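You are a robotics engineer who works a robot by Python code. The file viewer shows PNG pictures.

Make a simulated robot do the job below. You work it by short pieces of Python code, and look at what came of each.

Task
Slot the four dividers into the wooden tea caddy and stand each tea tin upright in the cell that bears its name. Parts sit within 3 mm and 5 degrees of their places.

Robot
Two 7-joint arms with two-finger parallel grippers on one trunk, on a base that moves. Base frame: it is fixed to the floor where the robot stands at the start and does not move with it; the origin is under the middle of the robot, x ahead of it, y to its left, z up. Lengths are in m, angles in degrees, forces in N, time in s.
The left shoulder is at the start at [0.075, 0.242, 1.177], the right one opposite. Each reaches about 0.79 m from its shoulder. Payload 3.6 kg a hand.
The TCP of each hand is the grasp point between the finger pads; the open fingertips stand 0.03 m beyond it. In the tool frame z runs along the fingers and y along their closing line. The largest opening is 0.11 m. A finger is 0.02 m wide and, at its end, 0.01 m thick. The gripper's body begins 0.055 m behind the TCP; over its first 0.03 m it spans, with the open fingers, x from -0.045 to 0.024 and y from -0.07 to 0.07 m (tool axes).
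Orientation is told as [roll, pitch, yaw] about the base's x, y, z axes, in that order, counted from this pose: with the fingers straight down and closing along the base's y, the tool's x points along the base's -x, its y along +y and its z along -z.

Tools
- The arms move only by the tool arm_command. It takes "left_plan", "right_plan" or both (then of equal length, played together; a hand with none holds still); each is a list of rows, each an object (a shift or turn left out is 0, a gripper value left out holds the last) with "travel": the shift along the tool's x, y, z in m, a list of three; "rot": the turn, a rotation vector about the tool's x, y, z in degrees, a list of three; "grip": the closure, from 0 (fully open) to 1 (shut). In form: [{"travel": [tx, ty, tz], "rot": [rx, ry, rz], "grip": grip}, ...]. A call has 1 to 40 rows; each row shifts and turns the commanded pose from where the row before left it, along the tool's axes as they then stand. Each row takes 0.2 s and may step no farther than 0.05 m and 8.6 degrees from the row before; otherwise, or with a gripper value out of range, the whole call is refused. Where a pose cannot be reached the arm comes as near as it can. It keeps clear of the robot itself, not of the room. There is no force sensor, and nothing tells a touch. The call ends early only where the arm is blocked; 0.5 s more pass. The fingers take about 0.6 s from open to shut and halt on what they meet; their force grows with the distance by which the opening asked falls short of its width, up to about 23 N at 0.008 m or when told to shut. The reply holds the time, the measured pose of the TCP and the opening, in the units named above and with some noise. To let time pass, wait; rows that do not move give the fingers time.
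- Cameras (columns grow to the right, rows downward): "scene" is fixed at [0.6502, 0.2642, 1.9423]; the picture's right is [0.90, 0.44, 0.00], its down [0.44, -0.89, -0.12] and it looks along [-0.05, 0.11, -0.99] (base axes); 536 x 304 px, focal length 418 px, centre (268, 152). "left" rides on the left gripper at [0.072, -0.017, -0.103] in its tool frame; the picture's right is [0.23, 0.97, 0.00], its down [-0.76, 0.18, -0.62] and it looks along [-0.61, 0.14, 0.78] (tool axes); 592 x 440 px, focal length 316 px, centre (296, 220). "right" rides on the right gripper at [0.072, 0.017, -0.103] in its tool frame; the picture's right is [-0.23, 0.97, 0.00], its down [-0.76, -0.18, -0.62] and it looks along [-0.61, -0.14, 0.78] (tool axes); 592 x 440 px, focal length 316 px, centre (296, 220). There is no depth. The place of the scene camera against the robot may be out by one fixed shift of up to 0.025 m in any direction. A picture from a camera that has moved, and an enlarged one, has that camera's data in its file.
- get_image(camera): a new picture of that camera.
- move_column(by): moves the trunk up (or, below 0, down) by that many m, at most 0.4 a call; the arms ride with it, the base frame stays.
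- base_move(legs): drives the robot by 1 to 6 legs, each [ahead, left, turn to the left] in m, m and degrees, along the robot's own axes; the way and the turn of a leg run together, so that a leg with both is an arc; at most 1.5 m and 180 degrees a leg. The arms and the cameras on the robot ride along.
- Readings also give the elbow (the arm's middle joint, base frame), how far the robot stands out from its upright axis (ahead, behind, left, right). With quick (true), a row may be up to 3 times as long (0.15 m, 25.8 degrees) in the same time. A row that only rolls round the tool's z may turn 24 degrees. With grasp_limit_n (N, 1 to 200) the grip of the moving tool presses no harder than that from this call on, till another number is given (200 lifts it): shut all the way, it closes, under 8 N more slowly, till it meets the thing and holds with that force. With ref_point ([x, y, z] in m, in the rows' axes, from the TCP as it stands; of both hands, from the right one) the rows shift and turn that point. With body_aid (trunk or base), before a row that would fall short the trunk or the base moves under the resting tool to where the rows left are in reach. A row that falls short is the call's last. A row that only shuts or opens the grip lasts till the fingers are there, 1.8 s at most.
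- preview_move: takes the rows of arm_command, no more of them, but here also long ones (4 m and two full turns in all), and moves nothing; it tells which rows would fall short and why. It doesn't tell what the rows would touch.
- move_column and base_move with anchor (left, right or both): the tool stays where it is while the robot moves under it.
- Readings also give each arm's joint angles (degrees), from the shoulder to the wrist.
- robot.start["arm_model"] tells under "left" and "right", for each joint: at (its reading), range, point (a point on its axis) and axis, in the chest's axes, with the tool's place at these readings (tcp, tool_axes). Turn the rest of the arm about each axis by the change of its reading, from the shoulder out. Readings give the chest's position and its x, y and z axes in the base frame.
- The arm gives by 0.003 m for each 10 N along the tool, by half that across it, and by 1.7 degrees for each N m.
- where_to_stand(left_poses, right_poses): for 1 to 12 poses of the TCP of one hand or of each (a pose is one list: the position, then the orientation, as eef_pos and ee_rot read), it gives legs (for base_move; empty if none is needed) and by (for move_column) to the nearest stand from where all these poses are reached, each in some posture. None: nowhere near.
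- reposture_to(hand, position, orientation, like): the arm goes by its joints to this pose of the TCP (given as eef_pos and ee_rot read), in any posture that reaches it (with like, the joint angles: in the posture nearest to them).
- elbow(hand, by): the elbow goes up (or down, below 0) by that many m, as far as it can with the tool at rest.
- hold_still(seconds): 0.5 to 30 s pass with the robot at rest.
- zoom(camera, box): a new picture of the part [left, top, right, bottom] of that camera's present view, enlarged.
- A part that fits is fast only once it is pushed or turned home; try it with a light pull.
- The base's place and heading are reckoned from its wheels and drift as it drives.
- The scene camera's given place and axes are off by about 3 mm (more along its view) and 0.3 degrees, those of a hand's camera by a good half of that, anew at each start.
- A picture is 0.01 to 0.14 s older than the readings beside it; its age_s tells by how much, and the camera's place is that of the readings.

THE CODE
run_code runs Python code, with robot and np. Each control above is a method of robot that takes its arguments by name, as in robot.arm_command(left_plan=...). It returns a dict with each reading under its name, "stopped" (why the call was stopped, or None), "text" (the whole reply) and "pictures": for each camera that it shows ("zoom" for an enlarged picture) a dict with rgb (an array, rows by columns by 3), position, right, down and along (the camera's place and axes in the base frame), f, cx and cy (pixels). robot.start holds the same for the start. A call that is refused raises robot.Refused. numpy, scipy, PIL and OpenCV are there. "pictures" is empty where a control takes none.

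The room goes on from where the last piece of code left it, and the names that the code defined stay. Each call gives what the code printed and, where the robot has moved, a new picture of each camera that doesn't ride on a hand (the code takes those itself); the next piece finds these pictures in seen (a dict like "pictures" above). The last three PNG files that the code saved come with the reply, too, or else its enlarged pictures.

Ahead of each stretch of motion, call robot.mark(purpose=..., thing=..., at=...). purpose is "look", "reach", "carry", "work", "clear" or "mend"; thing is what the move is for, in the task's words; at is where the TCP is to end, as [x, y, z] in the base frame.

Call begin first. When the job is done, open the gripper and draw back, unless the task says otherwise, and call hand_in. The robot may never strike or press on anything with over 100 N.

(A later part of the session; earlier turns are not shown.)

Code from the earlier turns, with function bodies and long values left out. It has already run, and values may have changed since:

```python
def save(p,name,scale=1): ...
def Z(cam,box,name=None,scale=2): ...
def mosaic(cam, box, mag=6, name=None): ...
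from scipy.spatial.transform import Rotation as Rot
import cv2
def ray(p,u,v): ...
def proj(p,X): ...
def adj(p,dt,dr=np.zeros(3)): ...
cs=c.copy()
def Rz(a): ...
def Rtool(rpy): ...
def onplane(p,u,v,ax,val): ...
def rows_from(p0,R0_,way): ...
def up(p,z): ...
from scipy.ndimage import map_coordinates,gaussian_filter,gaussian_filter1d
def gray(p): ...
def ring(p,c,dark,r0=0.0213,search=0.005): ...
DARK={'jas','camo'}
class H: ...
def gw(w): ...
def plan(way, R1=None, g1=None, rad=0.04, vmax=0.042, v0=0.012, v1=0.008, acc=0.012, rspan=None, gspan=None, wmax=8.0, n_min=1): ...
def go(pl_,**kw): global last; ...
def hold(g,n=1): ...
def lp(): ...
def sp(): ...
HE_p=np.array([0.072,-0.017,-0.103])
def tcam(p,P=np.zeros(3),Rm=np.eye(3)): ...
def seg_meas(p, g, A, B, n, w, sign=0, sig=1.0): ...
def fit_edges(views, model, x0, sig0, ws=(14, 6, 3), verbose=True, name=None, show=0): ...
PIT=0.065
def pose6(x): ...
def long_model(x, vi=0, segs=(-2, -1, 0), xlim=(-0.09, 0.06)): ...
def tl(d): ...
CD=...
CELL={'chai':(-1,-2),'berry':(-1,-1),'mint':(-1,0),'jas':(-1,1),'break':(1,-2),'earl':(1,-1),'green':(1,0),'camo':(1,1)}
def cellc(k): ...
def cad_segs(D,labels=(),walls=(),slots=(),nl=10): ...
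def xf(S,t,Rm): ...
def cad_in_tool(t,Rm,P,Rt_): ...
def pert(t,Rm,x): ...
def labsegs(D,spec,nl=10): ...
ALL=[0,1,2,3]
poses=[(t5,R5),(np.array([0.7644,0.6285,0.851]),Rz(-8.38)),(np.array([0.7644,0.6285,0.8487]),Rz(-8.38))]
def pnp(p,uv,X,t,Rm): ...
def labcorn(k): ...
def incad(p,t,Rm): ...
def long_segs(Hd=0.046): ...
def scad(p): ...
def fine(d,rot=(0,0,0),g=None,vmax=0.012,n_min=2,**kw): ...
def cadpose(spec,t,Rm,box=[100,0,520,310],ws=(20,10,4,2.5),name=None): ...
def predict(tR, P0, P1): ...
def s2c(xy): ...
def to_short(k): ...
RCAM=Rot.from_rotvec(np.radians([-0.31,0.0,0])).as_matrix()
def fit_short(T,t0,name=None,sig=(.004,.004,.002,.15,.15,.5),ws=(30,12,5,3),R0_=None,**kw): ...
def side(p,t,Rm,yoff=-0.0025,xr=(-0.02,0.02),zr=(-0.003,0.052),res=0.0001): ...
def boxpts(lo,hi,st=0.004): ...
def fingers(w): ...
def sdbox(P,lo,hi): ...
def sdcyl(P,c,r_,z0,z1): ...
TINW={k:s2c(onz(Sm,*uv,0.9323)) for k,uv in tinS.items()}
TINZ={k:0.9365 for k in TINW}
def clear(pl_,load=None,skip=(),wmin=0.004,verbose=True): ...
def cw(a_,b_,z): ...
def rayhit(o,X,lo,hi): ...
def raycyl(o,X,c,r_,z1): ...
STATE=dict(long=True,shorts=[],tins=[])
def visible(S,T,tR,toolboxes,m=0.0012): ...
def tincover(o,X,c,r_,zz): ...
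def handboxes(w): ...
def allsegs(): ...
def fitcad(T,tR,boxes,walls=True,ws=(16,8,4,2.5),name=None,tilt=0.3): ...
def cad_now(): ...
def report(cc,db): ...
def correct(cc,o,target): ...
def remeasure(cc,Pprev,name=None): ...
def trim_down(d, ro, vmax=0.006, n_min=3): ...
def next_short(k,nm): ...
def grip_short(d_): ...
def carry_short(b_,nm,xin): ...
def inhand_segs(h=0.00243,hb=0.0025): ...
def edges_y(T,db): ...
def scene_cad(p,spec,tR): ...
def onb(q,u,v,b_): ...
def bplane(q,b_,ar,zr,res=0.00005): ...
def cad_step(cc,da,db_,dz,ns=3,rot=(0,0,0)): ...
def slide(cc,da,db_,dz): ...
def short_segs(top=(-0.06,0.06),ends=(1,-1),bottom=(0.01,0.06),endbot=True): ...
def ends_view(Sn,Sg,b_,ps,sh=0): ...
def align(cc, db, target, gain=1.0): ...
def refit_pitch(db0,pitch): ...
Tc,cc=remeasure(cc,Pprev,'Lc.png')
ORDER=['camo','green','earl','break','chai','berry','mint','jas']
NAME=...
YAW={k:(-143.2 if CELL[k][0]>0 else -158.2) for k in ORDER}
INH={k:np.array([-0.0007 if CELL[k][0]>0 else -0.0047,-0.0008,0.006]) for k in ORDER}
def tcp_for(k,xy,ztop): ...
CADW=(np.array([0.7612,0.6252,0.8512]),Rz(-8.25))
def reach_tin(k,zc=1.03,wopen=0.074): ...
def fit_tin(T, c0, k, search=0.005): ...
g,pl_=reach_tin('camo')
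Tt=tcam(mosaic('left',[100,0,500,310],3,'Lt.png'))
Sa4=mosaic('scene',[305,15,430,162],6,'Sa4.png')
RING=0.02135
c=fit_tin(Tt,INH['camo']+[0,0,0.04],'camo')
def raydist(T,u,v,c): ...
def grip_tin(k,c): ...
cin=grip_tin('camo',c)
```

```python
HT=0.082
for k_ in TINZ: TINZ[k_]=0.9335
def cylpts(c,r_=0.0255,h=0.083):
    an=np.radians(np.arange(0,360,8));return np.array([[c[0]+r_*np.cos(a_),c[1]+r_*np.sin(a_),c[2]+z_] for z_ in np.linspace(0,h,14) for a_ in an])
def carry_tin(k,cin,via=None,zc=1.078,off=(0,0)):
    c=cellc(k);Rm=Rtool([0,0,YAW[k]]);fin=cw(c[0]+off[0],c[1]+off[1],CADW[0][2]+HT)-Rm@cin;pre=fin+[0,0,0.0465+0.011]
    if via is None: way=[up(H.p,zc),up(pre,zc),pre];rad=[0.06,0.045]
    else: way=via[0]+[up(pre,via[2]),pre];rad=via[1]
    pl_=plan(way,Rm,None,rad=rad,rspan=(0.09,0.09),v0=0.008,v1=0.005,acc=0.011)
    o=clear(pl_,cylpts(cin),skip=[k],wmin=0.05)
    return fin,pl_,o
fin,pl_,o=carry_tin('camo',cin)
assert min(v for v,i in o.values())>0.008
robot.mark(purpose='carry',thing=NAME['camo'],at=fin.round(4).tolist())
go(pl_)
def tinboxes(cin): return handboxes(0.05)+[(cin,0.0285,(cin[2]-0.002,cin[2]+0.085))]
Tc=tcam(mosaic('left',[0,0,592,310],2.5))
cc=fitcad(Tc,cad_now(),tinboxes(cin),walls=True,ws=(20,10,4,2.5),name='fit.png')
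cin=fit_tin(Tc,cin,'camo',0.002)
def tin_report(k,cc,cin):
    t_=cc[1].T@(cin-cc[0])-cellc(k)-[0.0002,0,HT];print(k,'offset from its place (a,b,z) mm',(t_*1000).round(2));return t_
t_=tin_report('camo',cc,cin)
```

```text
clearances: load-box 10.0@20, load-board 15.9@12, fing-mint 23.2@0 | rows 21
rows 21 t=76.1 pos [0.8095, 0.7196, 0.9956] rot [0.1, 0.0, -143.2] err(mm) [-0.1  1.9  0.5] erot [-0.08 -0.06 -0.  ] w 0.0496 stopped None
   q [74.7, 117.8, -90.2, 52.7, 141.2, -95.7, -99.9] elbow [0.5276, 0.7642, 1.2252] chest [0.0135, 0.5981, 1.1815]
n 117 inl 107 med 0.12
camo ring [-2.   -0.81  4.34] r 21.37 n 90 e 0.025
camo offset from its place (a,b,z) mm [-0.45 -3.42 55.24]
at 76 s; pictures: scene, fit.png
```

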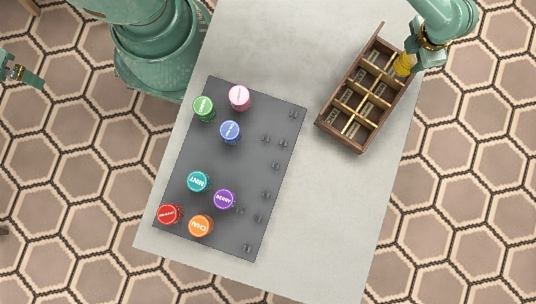

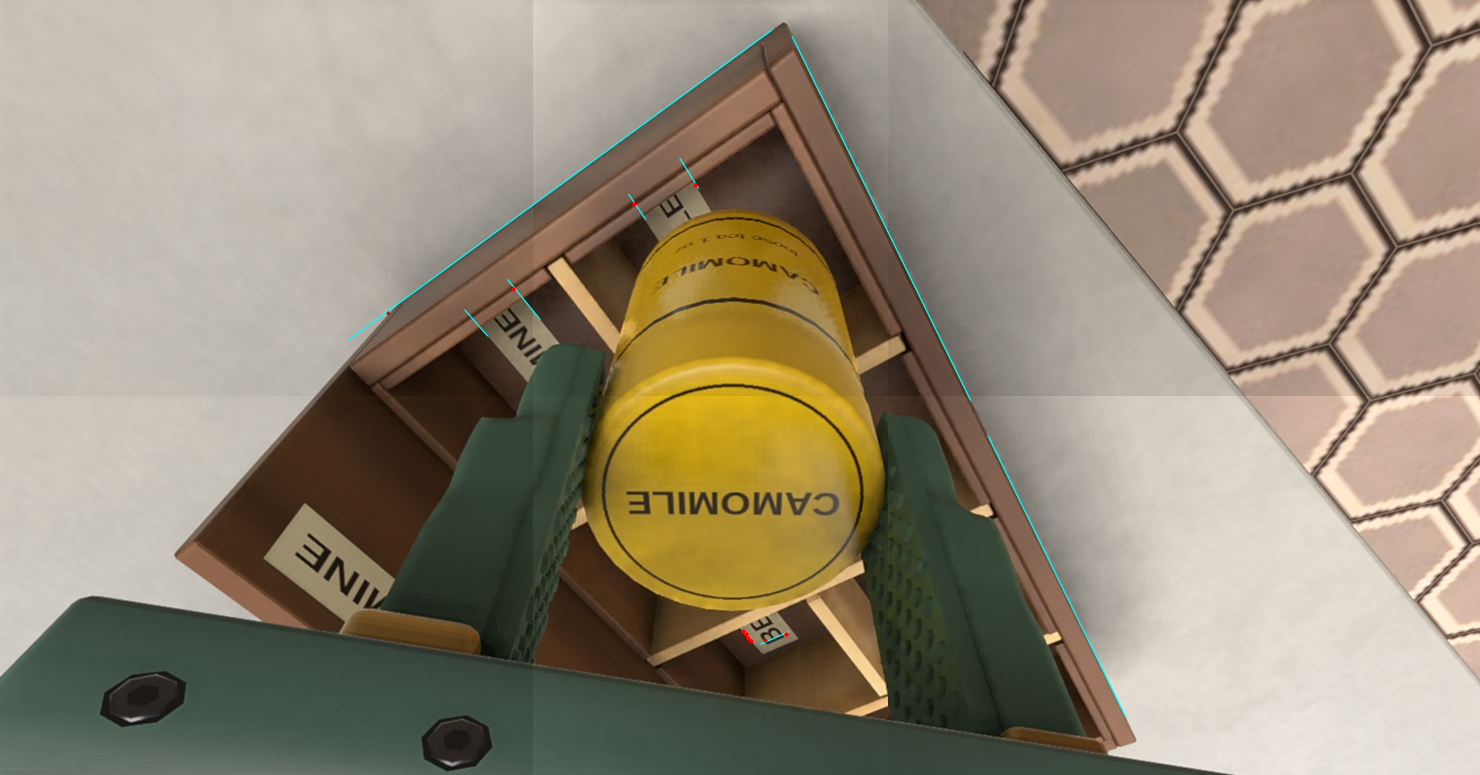

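```python
ps4=scene_cad(Sa4,{'berry':[0,2,3],'earl':[0,2,3],'chai':[3],'break':[3],'camo':[0,2,3],'jas':[2,3]},poses[2])
Q4=incad(adj(Sa4,cs[0,:3],cs[0,3:]),*ps4)
def div_segs(x):
    V=lambda *a:np.array(a,float);h=0.00245;S=[];z=0.046
    aL=lambda b_:x[0]+x[1]*b_/0.13
    for j in(-2,-1,0,1):
        b0,b1=j*PIT+0.007,(j+1)*PIT-0.007
        for s_ in(-1,1): S.append((V(aL(b0)+s_*h,b0,z),V(aL(b1)+s_*h,b1,z),16,V(aL(b0),b0,z)))
    for i,bb in enumerate((-PIT,0,PIT)):
        f=lambda a_:bb+x[2+2*i]+x[3+2*i]*a_/0.065
        for a0,a1 in((-0.06,-0.005),(0.005,0.06)):
            for s_ in(-1,1): S.append((V(a0,f(a0)+s_*h,z),V(a1,f(a1)+s_*h,z),16,V(a0,f(a0),z)))
    return S
xd=fit_edges([Q4],lambda x,vi:div_segs(x),np.zeros(8),[.002]*8,ws=(4,2.5),name='fit2.png');print(xd*1000)
def model_segs(oc):
    V=lambda *a:np.array(a,float);h=CD['h'];ao,bo=0.0731,0.1382;zb=-0.0075;hb=0.1235
    S=labsegs(CD,{k:ALL for k in CELL},12)+div_segs(xd)
    zf=zb if oc[0]>ao+0.004 else (h if oc[0]<ao-0.004 else None)
    if zf is not None: S.append((V(ao,-.13,zf),V(ao,.13,zf),40,V(.3,0,zf)))
    for s_ in(-1,1):
        zf=zb if s_*oc[1]>bo+0.004 else (h if s_*oc[1]<bo-0.004 else None)
        if zf is not None: S.append((V(-.06,s_*bo,zf),V(.066,s_*bo,zf),30,V(0,s_*.3,zf)))
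    return S
def fitcad2(T,tR,boxes,ws=(12,6,4,2.5),name=None,tilt=0.2):
    for w_ in (ws[:2],ws[2:]):
        oc=tR[1].T@(T['position']-tR[0]);S=model_segs(oc)
        S=[(A+[0,0,0.0013]*(A[2]==0.046),B+[0,0,0.0013]*(A[2]==0.046),n,br) if False else (A,B,n,br) for A,B,n,br in S]
        top=[s for s in S if s[0][2]==0.046];rest=[s for s in S if s[0][2]!=0.046]
        lift=np.array([0,0,0.0016])
        Sv=visible(rest,T,tR,boxes)+[(A-lift,B-lift,n,br) for A,B,n,br in visible([(A+lift,B+lift,n,br) for A,B,n,br in top],T,tR,boxes)]
        x=fit_edges([T],lambda x,vi:xf(Sv,*pert(*tR,x)),np.zeros(6),[.004,.004,.003,tilt,tilt,.4],ws=w_,name=name,verbose=w_==ws[2:]);tR=pert(*tR,x)
    return tR
def cad_guess():
    t,Rm=cad_now();return RCAM@(t-HE_p)+HE_p,RCAM@Rm
cc=fitcad2(Tc,cad_guess(),tinboxes(cin),name='fit.png');t_=tin_report('camo',cc,cin);print(H.p+H.R@cc[0],np.degrees(Rot.from_matrix(H.R@RCAM.T@cc[1]).as_rotvec()))
```

```text
n 183 inl 176 med 0.03
caddy moved [-0.226  -0.0321] 0.14044873452831602
n 320 inl 315 med 0.16
[ 0.0095 -0.4404  0.2029  0.2431  0.2586  0.055  -0.2388 -0.0866]
n 91 inl 91 med 0.13
camo offset from its place (a,b,z) mm [ 0.54  0.59 56.32]
[0.7605 0.6238 0.8532] [-0.1401  0.3003 -8.08  ]
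at 76 s; pictures: fit2.png, fit.png
```

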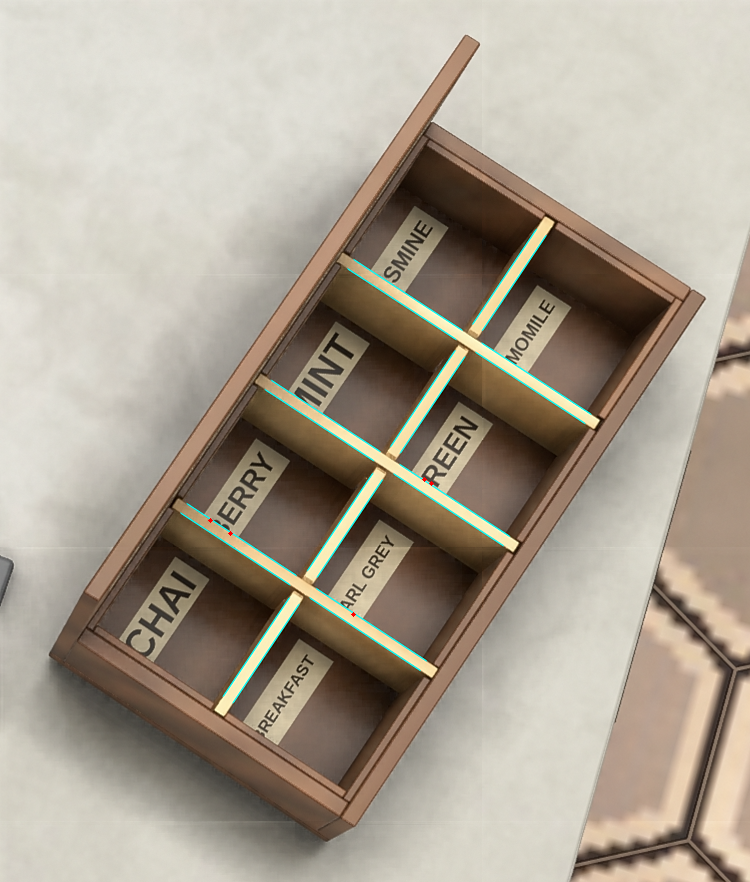

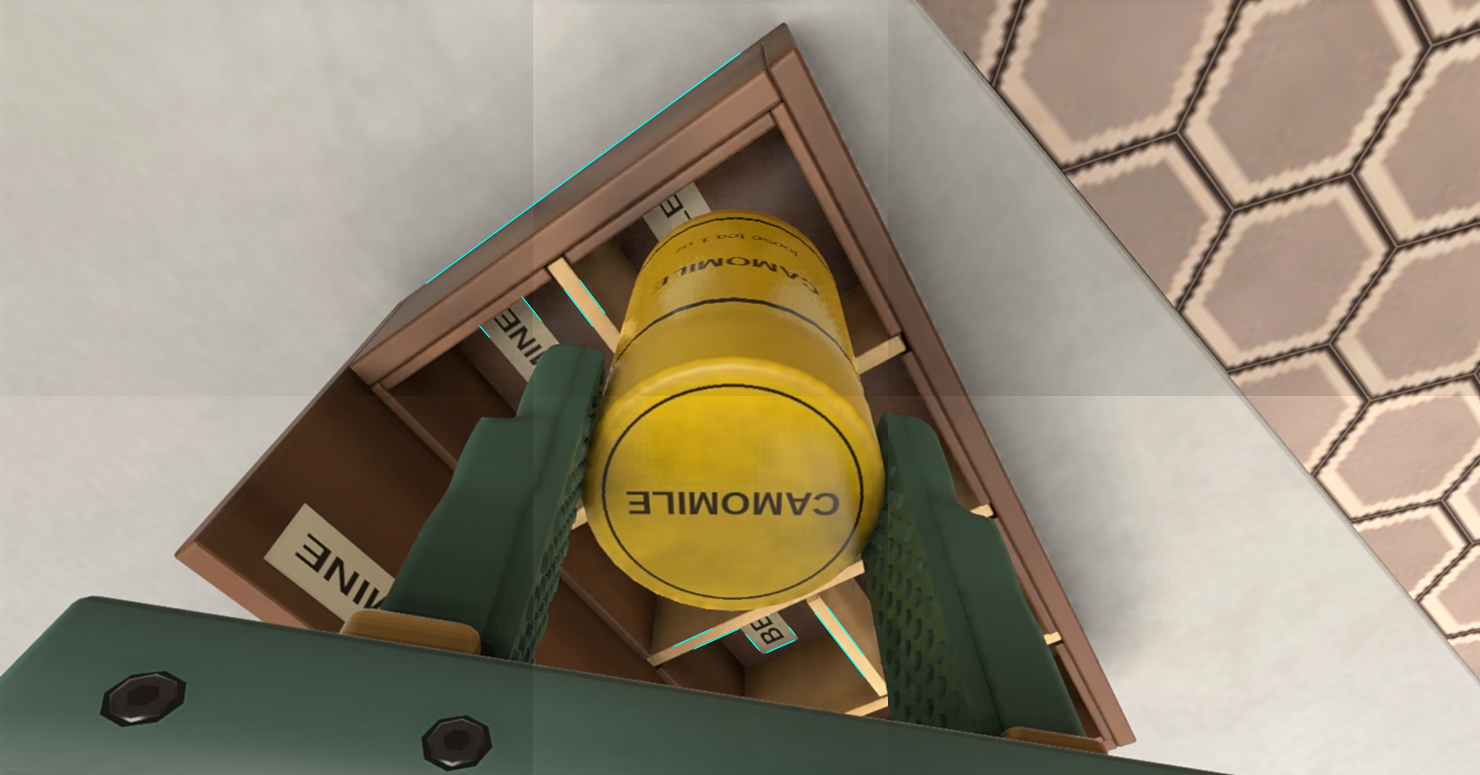

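```python
def model_segs(oc):
    V=lambda *a:np.array(a,float);h=CD['h'];ao,bo=0.0731,0.1382;zb=-0.0075
    S=labsegs(CD,{k:ALL for k in CELL},12)+div_segs(xd)
    zf=zb if oc[0]>ao else h
    S.append((V(ao,-.13,zf),V(ao,.13,zf),40,V(.3,0,zf)))
    for s_ in(-1,1):
        zf=zb if s_*oc[1]>bo else h
        S.append((V(-.06,s_*bo,zf),V(.066,s_*bo,zf),30,V(0,s_*.3,zf)))
    return S
def lower_tin(k,cc,cin,t_,press=0.0008):
    d=-(H.R@cc[1])@(t_+[0,0,press])
    pl_=plan([H.p+[d[0],d[1],-0.014],H.p+d],None,None,rad=0.008,vmax=0.02,v0=0.008,v1=0.003,acc=0.006)
    o=clear(pl_,None,skip=[k],wmin=0.05)
    Pprev=(H.p.copy(),H.R.copy());go(pl_)
    T=tcam(mosaic('left',[0,0,592,310],2.5))
    cc=fitcad2(T,predict(cc,Pprev,(H.p,H.R)),tinboxes(cin),name='fit.png');cin=fit_tin(T,cin,k,0.002)
    return cc,cin,tin_report(k,cc,cin)
cc,cin,t_=lower_tin('camo',cc,cin,t_)
```

```text
clearances: fing-box 13.3@4 | rows 5
rows 5 t=77.5 pos [0.8072, 0.7181, 0.9413] rot [0.2, 0.3, -143.1] err(mm) [-1.6  1.3  3.3] erot [ 0.02 -0.36  0.1 ] w 0.0496 stopped None
   q [81.3, 115.5, -102.1, 52.9, 138.8, -86.4, -103.4] elbow [0.5317, 0.764, 1.2046] chest [0.0129, 0.5981, 1.1815]
n 95 inl 92 med 0.1
camo ring [-2.01 -0.78  4.31] r 21.36 n 90 e 0.02
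camo offset from its place (a,b,z) mm [-0.87 -2.17  0.72]
at 78 s; pictures: scene, fit.png
```

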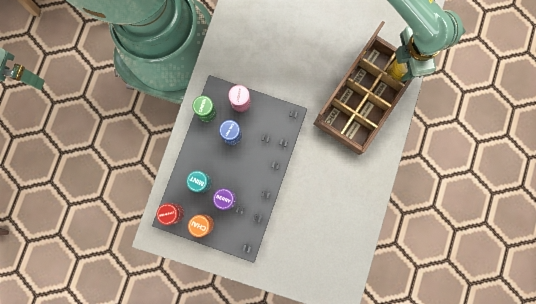

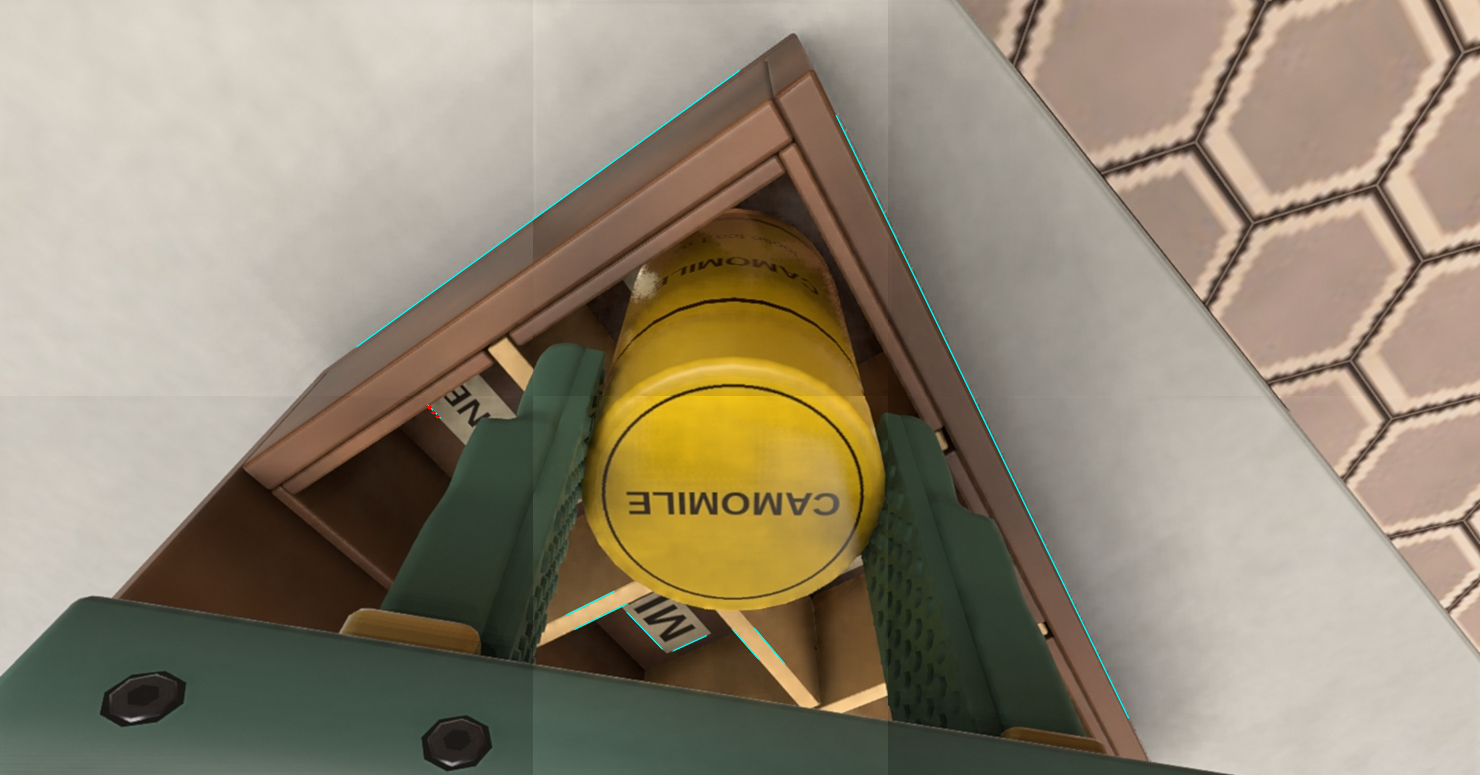

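```python
def foot(k,cc,cin):
    f=cc[1].T@(cin+RCAM[:,2]*0.0827-cc[0])-cellc(k)-[0.0002,0,0];print('foot',(f*1000).round(2),'cad tilt',np.degrees(np.cross(-cc[1][:,2],RCAM[:,2])).round(2));return f
f=foot('camo',cc,cin)
Sq=Z('scene',[380,50,425,90],'Sq.png',2)
q=incad(adj(Sq,cs[0,:3],cs[0,3:]),*ps4);im=cv2.resize(Sq['rgb'],None,fx=2,fy=2,interpolation=cv2.INTER_CUBIC)
an=np.radians(np.arange(0,360,6))
for z_ in(0.0,0.046,0.0827):
    P=cellc('camo')+np.stack([0.0253*np.cos(an),0.0253*np.sin(an),0*an+z_],1)
    for u,v in proj(q,P)*2: cv2.circle(im,(int(u),int(v)),1,(0,0,255),-1)
save(im,'Sq.png')
```

```text
foot [-0.23 -1.64  0.03] cad tilt [-0.06  0.57 -0.  ]
at 78 s; pictures: Sq.png
```

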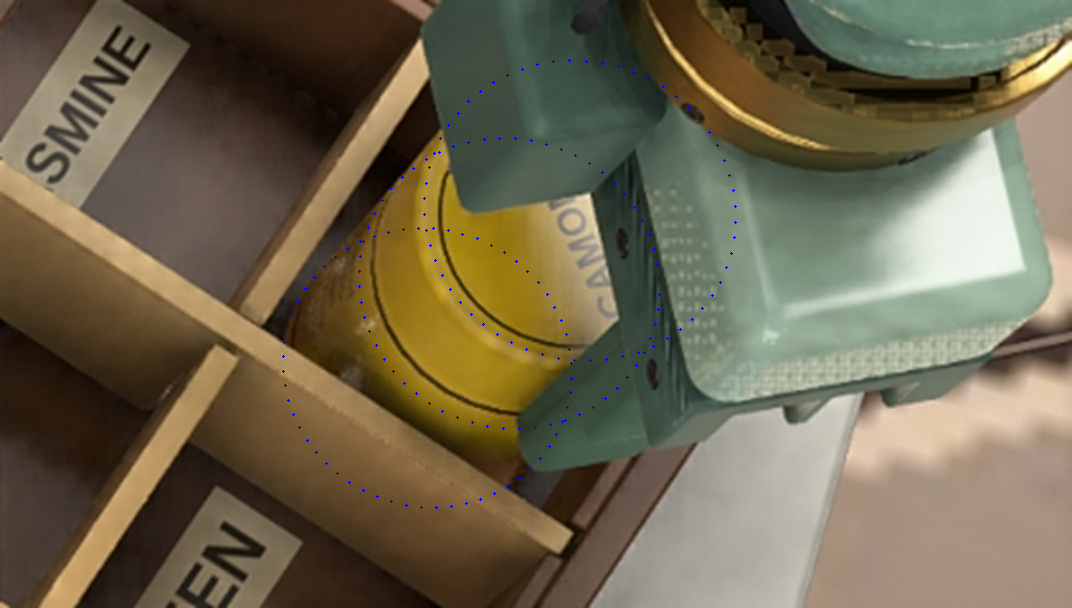

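```python
HT=0.0827
def scene_tin(k,ps=None,pic=None):
    ps=ps4 if ps is None else ps
    p0=incad(adj(sp(),cs[0,:3],cs[0,3:]),*ps);c0=cellc(k)+[0,0,HT];u,v=proj(p0,c0)
    p=robot.zoom(camera='scene',box=[float(u-30),float(v-17),float(u+30),float(v+17)])['pictures']['zoom']
    q=incad(adj(p,cs[0,:3],cs[0,3:]),*ps);c,rr,n,e=ring(q,c0,k in DARK,r0=0.02135,search=0.004)
    if c is None: print(k,'not seen');return None
    o=c-c0-[0.0002,0,0];print('scene:',k,'offset',(o[:2]*1000).round(2),'r',round(rr*1000,2),'n',n,'e',round(e,3));return o
o=scene_tin('camo')
assert np.linalg.norm(o[:2])<0.0027
def release_and_reach(kprev,k,wrel=0.058):
    robot.mark(purpose='clear',thing=NAME[kprev],at=[float(H.p[0]),float(H.p[1]),1.0])
    go(hold(gw(wrel)))
    c=cellc(kprev);TINW[kprev]=cw(c[0],c[1],0)[:2];STATE['tins'].append(kprev)
    g,pl_=reach_tin(k);o=clear(pl_,skip=[kprev]);assert min([v for (a_,b_),(v,i) in o.items() if i>2]+[1])>0.008
    robot.mark(purpose='reach',thing=NAME[k],at=g.round(4).tolist())
    go(pl_)
    T=tcam(mosaic('left',[100,0,500,310],3,'Lt.png'));c=fit_tin(T,INH[k]+[0,0,0.036],k,0.006)
    scene_tin(kprev);return c
def tcp_for(k,xy,ztop):
    Rm=Rtool([0,0,YAW[k]]);return np.r_[xy[:2]+np.array([0.001,0.001]),0.933]-Rm@INH[k],Rm
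c=release_and_reach('camo','green')
```

```text
scene: camo offset [-0.67 -2.43] r 21.13 n 37 e 0.038
rows 1 t=78.3 pos [0.8082, 0.7169, 0.9403] rot [0.2, 0.2, -143.2] err(mm) [-0.6  0.1  2.3] erot [-0.04 -0.28 -0.  ] w 0.0578 stopped None
   q [81.3, 115.4, -102.2, 53.1, 138.8, -86.2, -103.3] elbow [0.5317, 0.764, 1.2046] chest [0.0134, 0.598, 1.1814]
clearances: fing-box 17.0@0, fing-green 18.4@17, fing-board 24.2@8, fing-earl 27.3@17 | rows 18
rows 18 t=82.4 pos [0.4081, 0.4015, 0.9788] rot [0.1, 0.0, -143.1] err(mm) [0.8 0.4 3.8] erot [-0.08 -0.06  0.1 ] w 0.0737 stopped None
   q [9.3, 106.2, -10.9, 140.1, 117.1, -84.4, 10.8] elbow [0.5599, 0.6307, 1.2598] chest [0.0137, 0.5975, 1.1803]
green ring [-1.6  -1.75 44.43] r 21.0 n 90 e 0.019
scene: camo offset [-0.71 -2.02] r 21.42 n 90 e 0.008
at 82 s; pictures: scene, Lt.png
```

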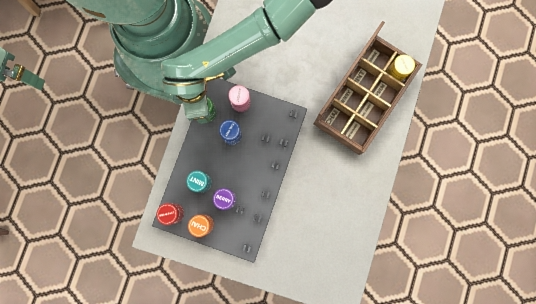

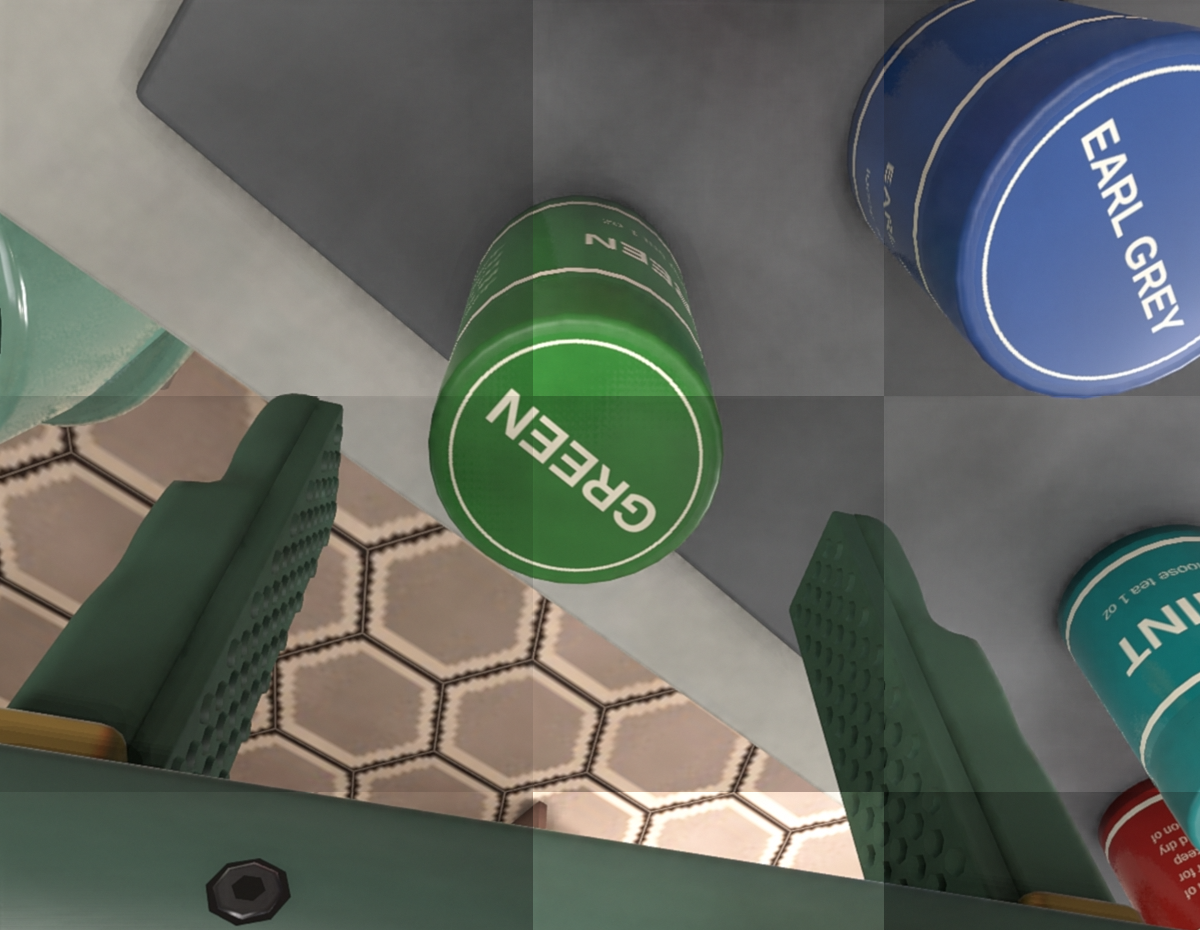

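```python
def carry_tin(k,cin,via=None,zc=1.078,off=(0.0002,0.0008),stop=0.009):
    c=cellc(k);Rm=Rtool([0,0,YAW[k]]);fin=cw(c[0]+off[0],c[1]+off[1],0.852+HT)-Rm@cin;pre=fin+[0,0,stop]
    if via is None: way=[up(H.p,zc),up(pre,zc),pre];rad=[0.06,0.045]
    else: way=via[0]+[up(pre,via[2]),pre];rad=via[1]
    pl_=plan(way,Rm,None,rad=rad,rspan=(0.09,0.09),v0=0.008,v1=0.004,acc=0.006)
    o=clear(pl_,cylpts(cin),skip=[k],wmin=0.05)
    # the tin must be over its cell before its foot comes down to the walls
    for p,R_,g_ in pl_[len(pl_)//2:]:
        if p[2]<fin[2]+0.06: assert np.linalg.norm(p[:2]-fin[:2])<0.0006
    return fin,pl_,o
def over_cell(k,cin,**kw):
    fin,pl_,o=carry_tin(k,cin,**kw)
    assert min(v for (a_,b_),(v,i) in o.items() if not(a_=='load' and b_=='box'))>0.0045
    robot.mark(purpose='carry',thing=NAME[k],at=fin.round(4).tolist())
    go(pl_)
    T=tcam(mosaic('left',[0,0,592,310],2.5))
    cc=fitcad2(T,cad_guess(),tinboxes(cin),name='fit.png');cin=fit_tin(T,cin,k,0.002)
    t_=tin_report(k,cc,cin);f=foot(k,cc,cin);return cc,cin,t_,f
cin=grip_tin('green',c)
cc,cin,t_,f=over_cell('green',cin)
```

```text
clearances: fing-earl 24.8@1 | rows 5
rows 5 t=84.1 pos [0.4058, 0.4014, 0.9371] rot [0.0, 0.0, -143.1] err(mm) [-0.2  0.1  0.5] erot [-0.  -0.   0.1] w 0.0495 stopped None
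   q [1.8, 98.9, -8.8, 139.3, 108.9, -86.6, 13.8] elbow [0.5661, 0.6279, 1.2172] chest [0.0133, 0.5989, 1.1792]
green ring [-0.17 -0.83  3.39] r 21.87 n 90 e 0.025
clearances: load-box -27.6@21, fing-camo 11.3@20, load-camo 13.3@17, load-board 16.9@12, fing-box 22.4@21, fing-earl 29.2@0 | rows 22
rows 22 t=88.9 pos [0.7983, 0.6523, 0.9475] rot [0.0, -0.1, -143.1] err(mm) [-0.7 -0.6  0.4] erot [-0.06  0.08  0.1 ] w 0.0495 stopped None
   q [80.1, 114.0, -94.9, 61.9, 133.6, -88.7, -90.3] elbow [0.5373, 0.7531, 1.206] chest [0.0152, 0.5977, 1.1803]
n 144 inl 139 med 0.24
green ring [-0.12 -0.83  3.38] r 21.35 n 90 e 0.024
green offset from its place (a,b,z) mm [-0.38 -1.57  8.06]
foot [ 0.34 -1.3   8.06] cad tilt [-0.22  0.48 -0.  ]
at 89 s; pictures: scene, Lg.png, fit.png
```

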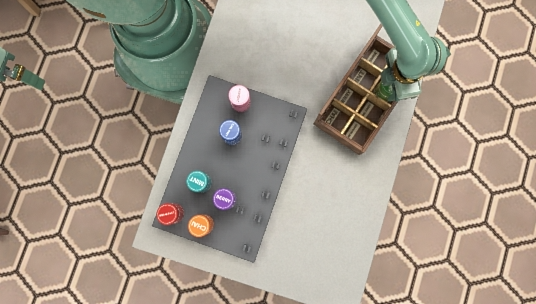

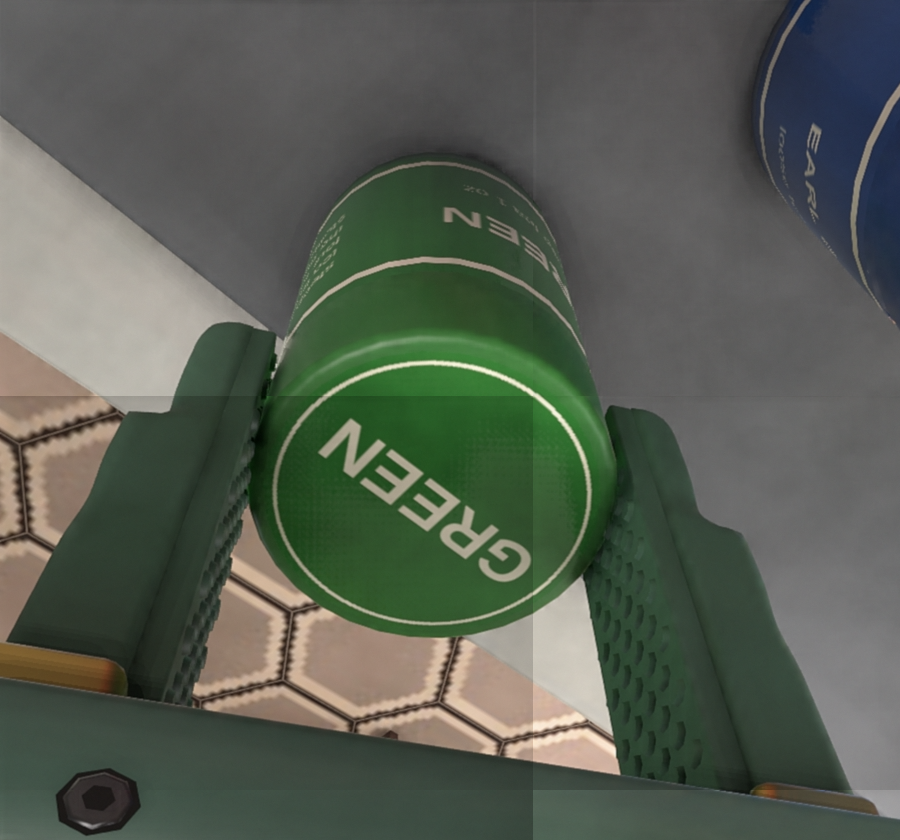

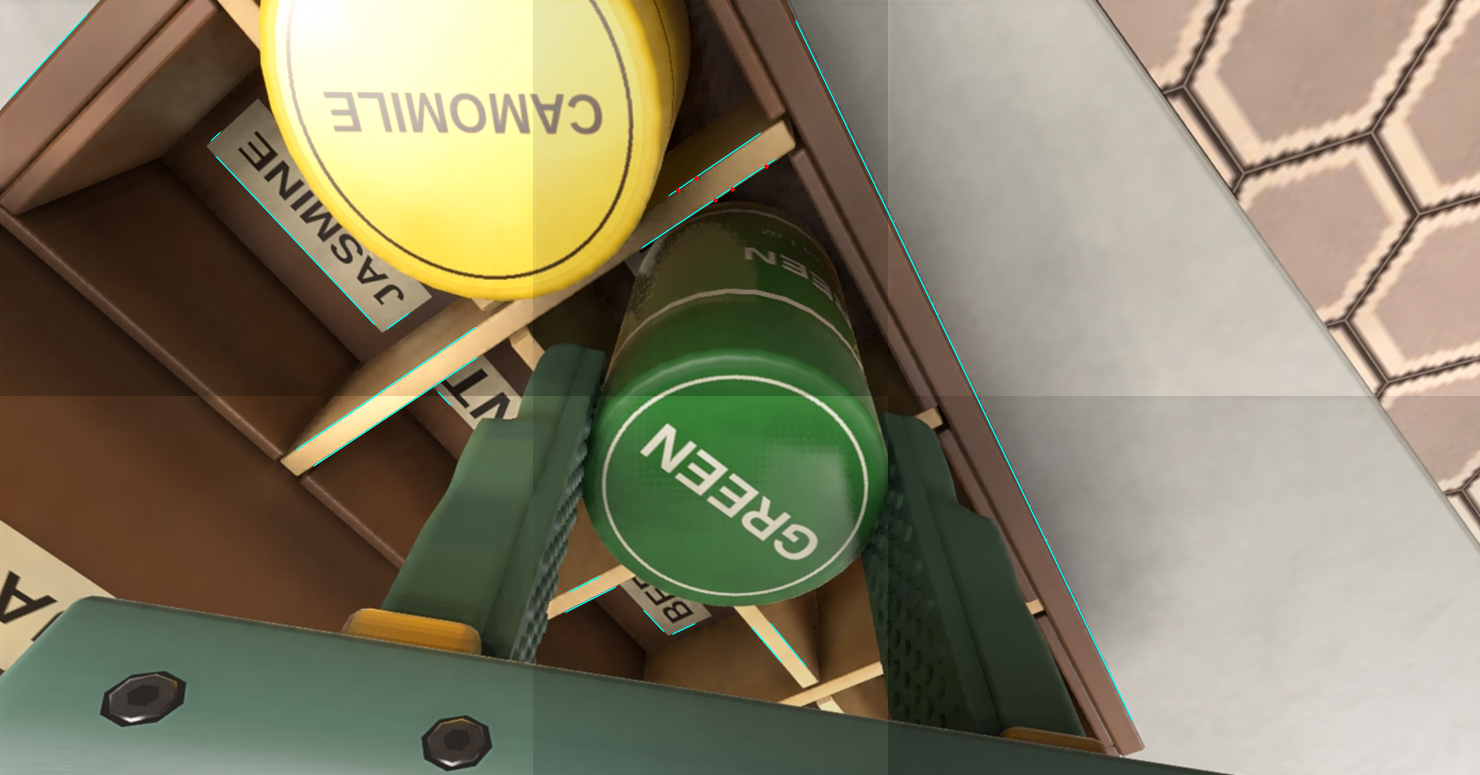

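```python
def hand_tin(k,cc,T=None):
    T=tcam(mosaic('left',[0,0,592,310],2.5)) if T is None else T
    V=incad(T,*cc);c0=cellc(k)+[0,0,HT];c,rr,n,e=ring(V,c0,k in DARK,r0=0.02135,search=0.004)
    if c is None: print(k,'not seen');return
    c2=V['position']+(c-V['position'])*RING/rr;print('hand:',k,'offset',((c2-c0-[0.0002,0,0])*1000).round(2),'n',n,'e',round(e,3))
hand_tin('camo',cc)
def set_down(k,cc,cin,t_,f,press=0.0008):
    m=np.r_[(t_[:2]+f[:2])/2,f[2]+press];d=-(H.R@cc[1])@m
    assert np.abs(m[:2]).max()<0.005 and 0.003<m[2]<0.016
    pl_=[(H.p+[d[0]*a_,d[1]*a_,d[2]*b_],H.R,H.g) for a_,b_ in((0.7,0.35),(1,0.75),(1,1))]
    Pprev=(H.p.copy(),H.R.copy());go(pl_)
    T=tcam(mosaic('left',[0,0,592,310],2.5))
    cc=fitcad2(T,predict(cc,Pprev,(H.p,H.R)),tinboxes(cin),name='fit.png',ws=(6,5,4,2.5));cin=fit_tin(T,cin,k,0.002)
    t_=tin_report(k,cc,cin);f=foot(k,cc,cin);return cc,cin,t_,f
cc,cin,t_,f=set_down('green',cc,cin,t_,f)
assert np.linalg.norm((t_+f)[:2]/2)<0.0018 and abs(f[2])<0.0012
c=release_and_reach('green','earl')
```

```text
hand: camo offset [-1.05 -1.95  0.18] n 61 e 0.007
rows 3 t=89.8 pos [0.7989, 0.6544, 0.9412] rot [0.1, -0.1, -143.1] err(mm) [-0.2  0.1  3. ] erot [-0.14  0.02  0.1 ] w 0.0495 stopped None
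   q [80.8, 113.6, -96.7, 61.3, 133.6, -87.4, -91.5] elbow [0.5338, 0.7531, 1.204] chest [0.0152, 0.5976, 1.1803]
n 112 inl 106 med 0.17
green ring [-0.12 -0.83  3.37] r 21.35 n 90 e 0.025
green offset from its place (a,b,z) mm [-0.    0.64  0.42]
foot [0.45 0.94 0.42] cad tilt [-0.07  0.37 -0.  ]
rows 1 t=90.4 pos [0.7988, 0.6549, 0.9407] rot [0.0, -0.1, -143.1] err(mm) [-0.3  0.6  2.5] erot [-0.06  0.08  0.1 ] w 0.0576 stopped None
   q [80.9, 113.6, -96.9, 61.2, 133.6, -87.3, -91.6] elbow [0.5338, 0.7531, 1.204] chest [0.0152, 0.5977, 1.1803]
clearances: fing-camo 9.4@0, fing-box 17.4@0, fing-earl 18.4@14, fing-jas 21.7@14, fing-board 23.4@7 | rows 15
rows 15 t=94.0 pos [0.4913, 0.3766, 0.9775] rot [0.2, 0.3, -143.4] err(mm) [-2.3  0.4  2.5] erot [ 0.02 -0.36 -0.2 ] w 0.0738 stopped None
   q [47.5, 96.9, -43.8, 124.1, 122.1, -99.8, -1.7] elbow [0.5631, 0.6543, 1.2012] chest [0.0139, 0.5977, 1.1788]
earl ring [ 0.82 -0.69 43.09] r 21.19 n 90 e 0.02
scene: green offset [0.19 0.44] r 21.4 n 90 e 0.016
at 94 s; pictures: scene, fit.png, Lt.png
```

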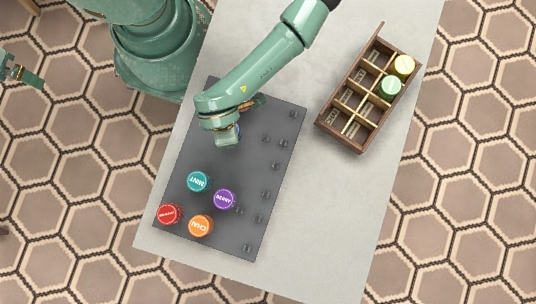

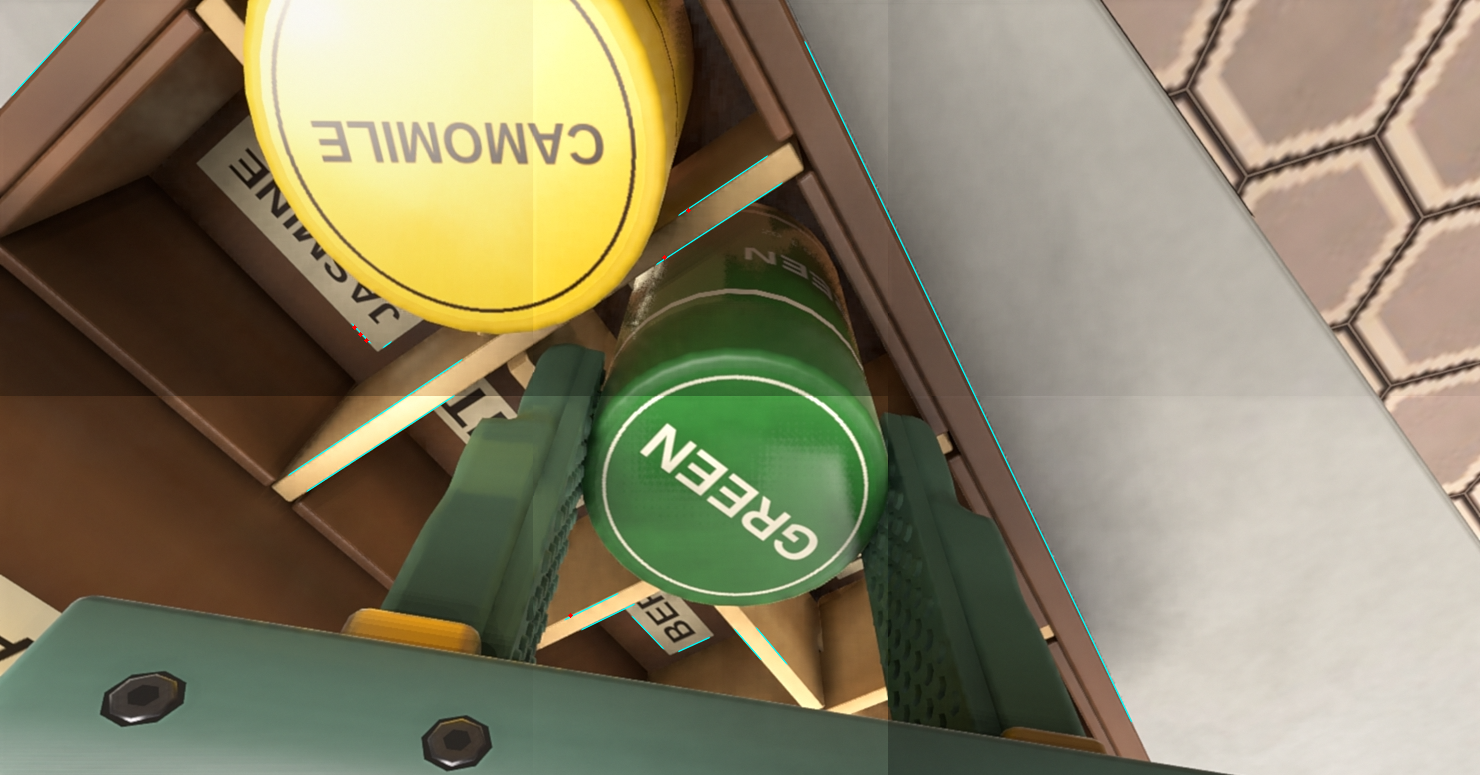

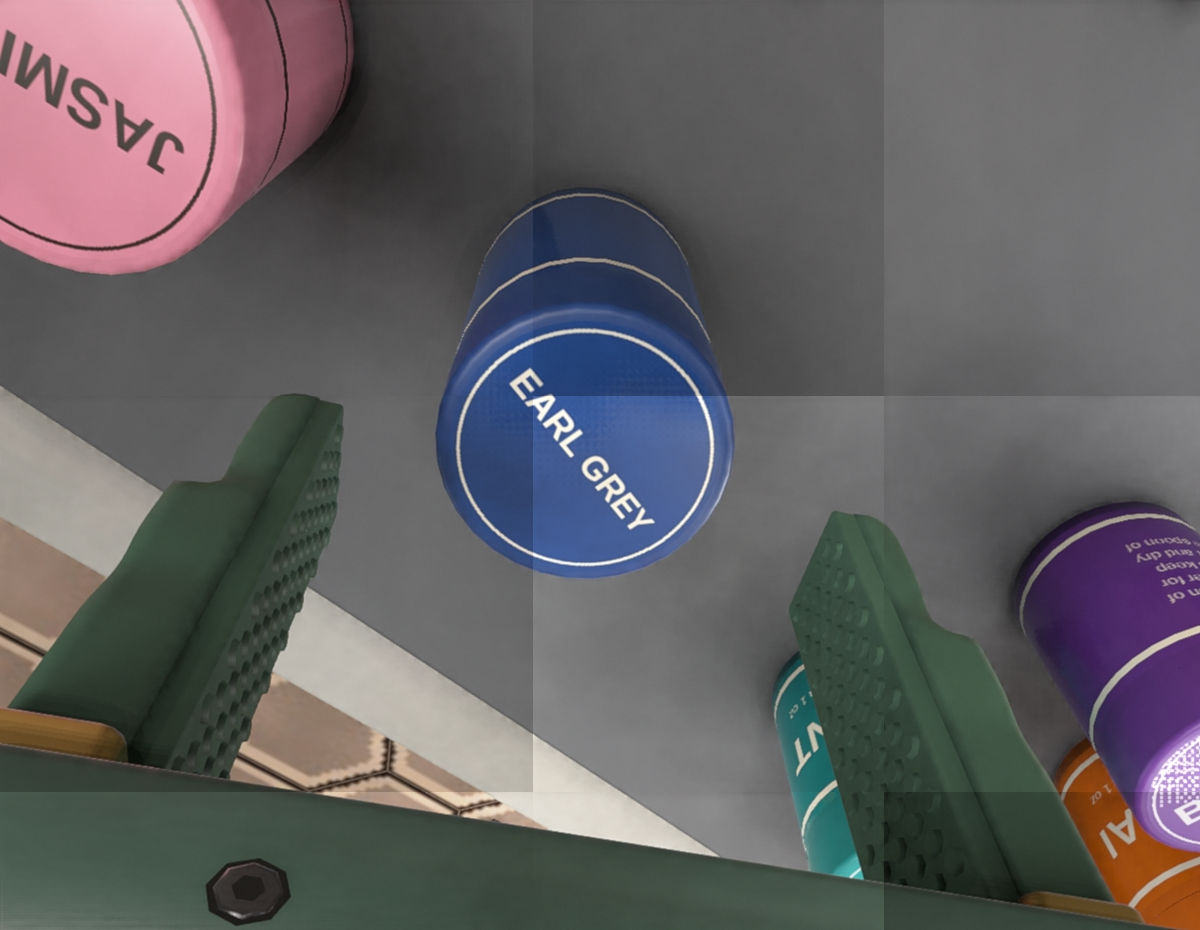

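```python
cin=grip_tin('earl',c)
cc,cin,t_,f=over_cell('earl',cin)
```

```text
clearances: fing-jas 16.6@3 | rows 5
rows 5 t=95.7 pos [0.4946, 0.3754, 0.9401] rot [0.0, 0.2, -143.3] err(mm) [-0.3 -1.6  2.2] erot [ 0.12 -0.16 -0.1 ] w 0.0496 stopped None
   q [44.8, 95.5, -48.0, 122.9, 114.9, -92.8, -4.5] elbow [0.5667, 0.6501, 1.1923] chest [0.0139, 0.5977, 1.1788]
earl ring [-1.21 -0.79  6.02] r 21.35 n 90 e 0.032
clearances: load-box -27.5@19, fing-green 10.3@18, load-green 13.3@15, load-board 14.3@9, fing-jas 23.0@0, fing-box 25.0@19 | rows 20
rows 20 t=100.1 pos [0.7889, 0.5896, 0.9522] rot [0.0, 0.2, -143.4] err(mm) [-1.6  0.4  2.5] erot [ 0.12 -0.16 -0.2 ] w 0.0496 stopped None
   q [82.0, 109.9, -90.8, 66.1, 129.4, -92.1, -79.5] elbow [0.5438, 0.7338, 1.2007] chest [0.0143, 0.5975, 1.1815]
n 167 inl 160 med 0.28
earl ring [-1.23 -0.78  6.01] r 21.35 n 90 e 0.029
earl offset from its place (a,b,z) mm [-0.76 -0.16  9.21]
foot [0.17 0.27 9.22] cad tilt [-0.24  0.67 -0.  ]
at 100 s; pictures: scene, Lg.png, fit.png
```

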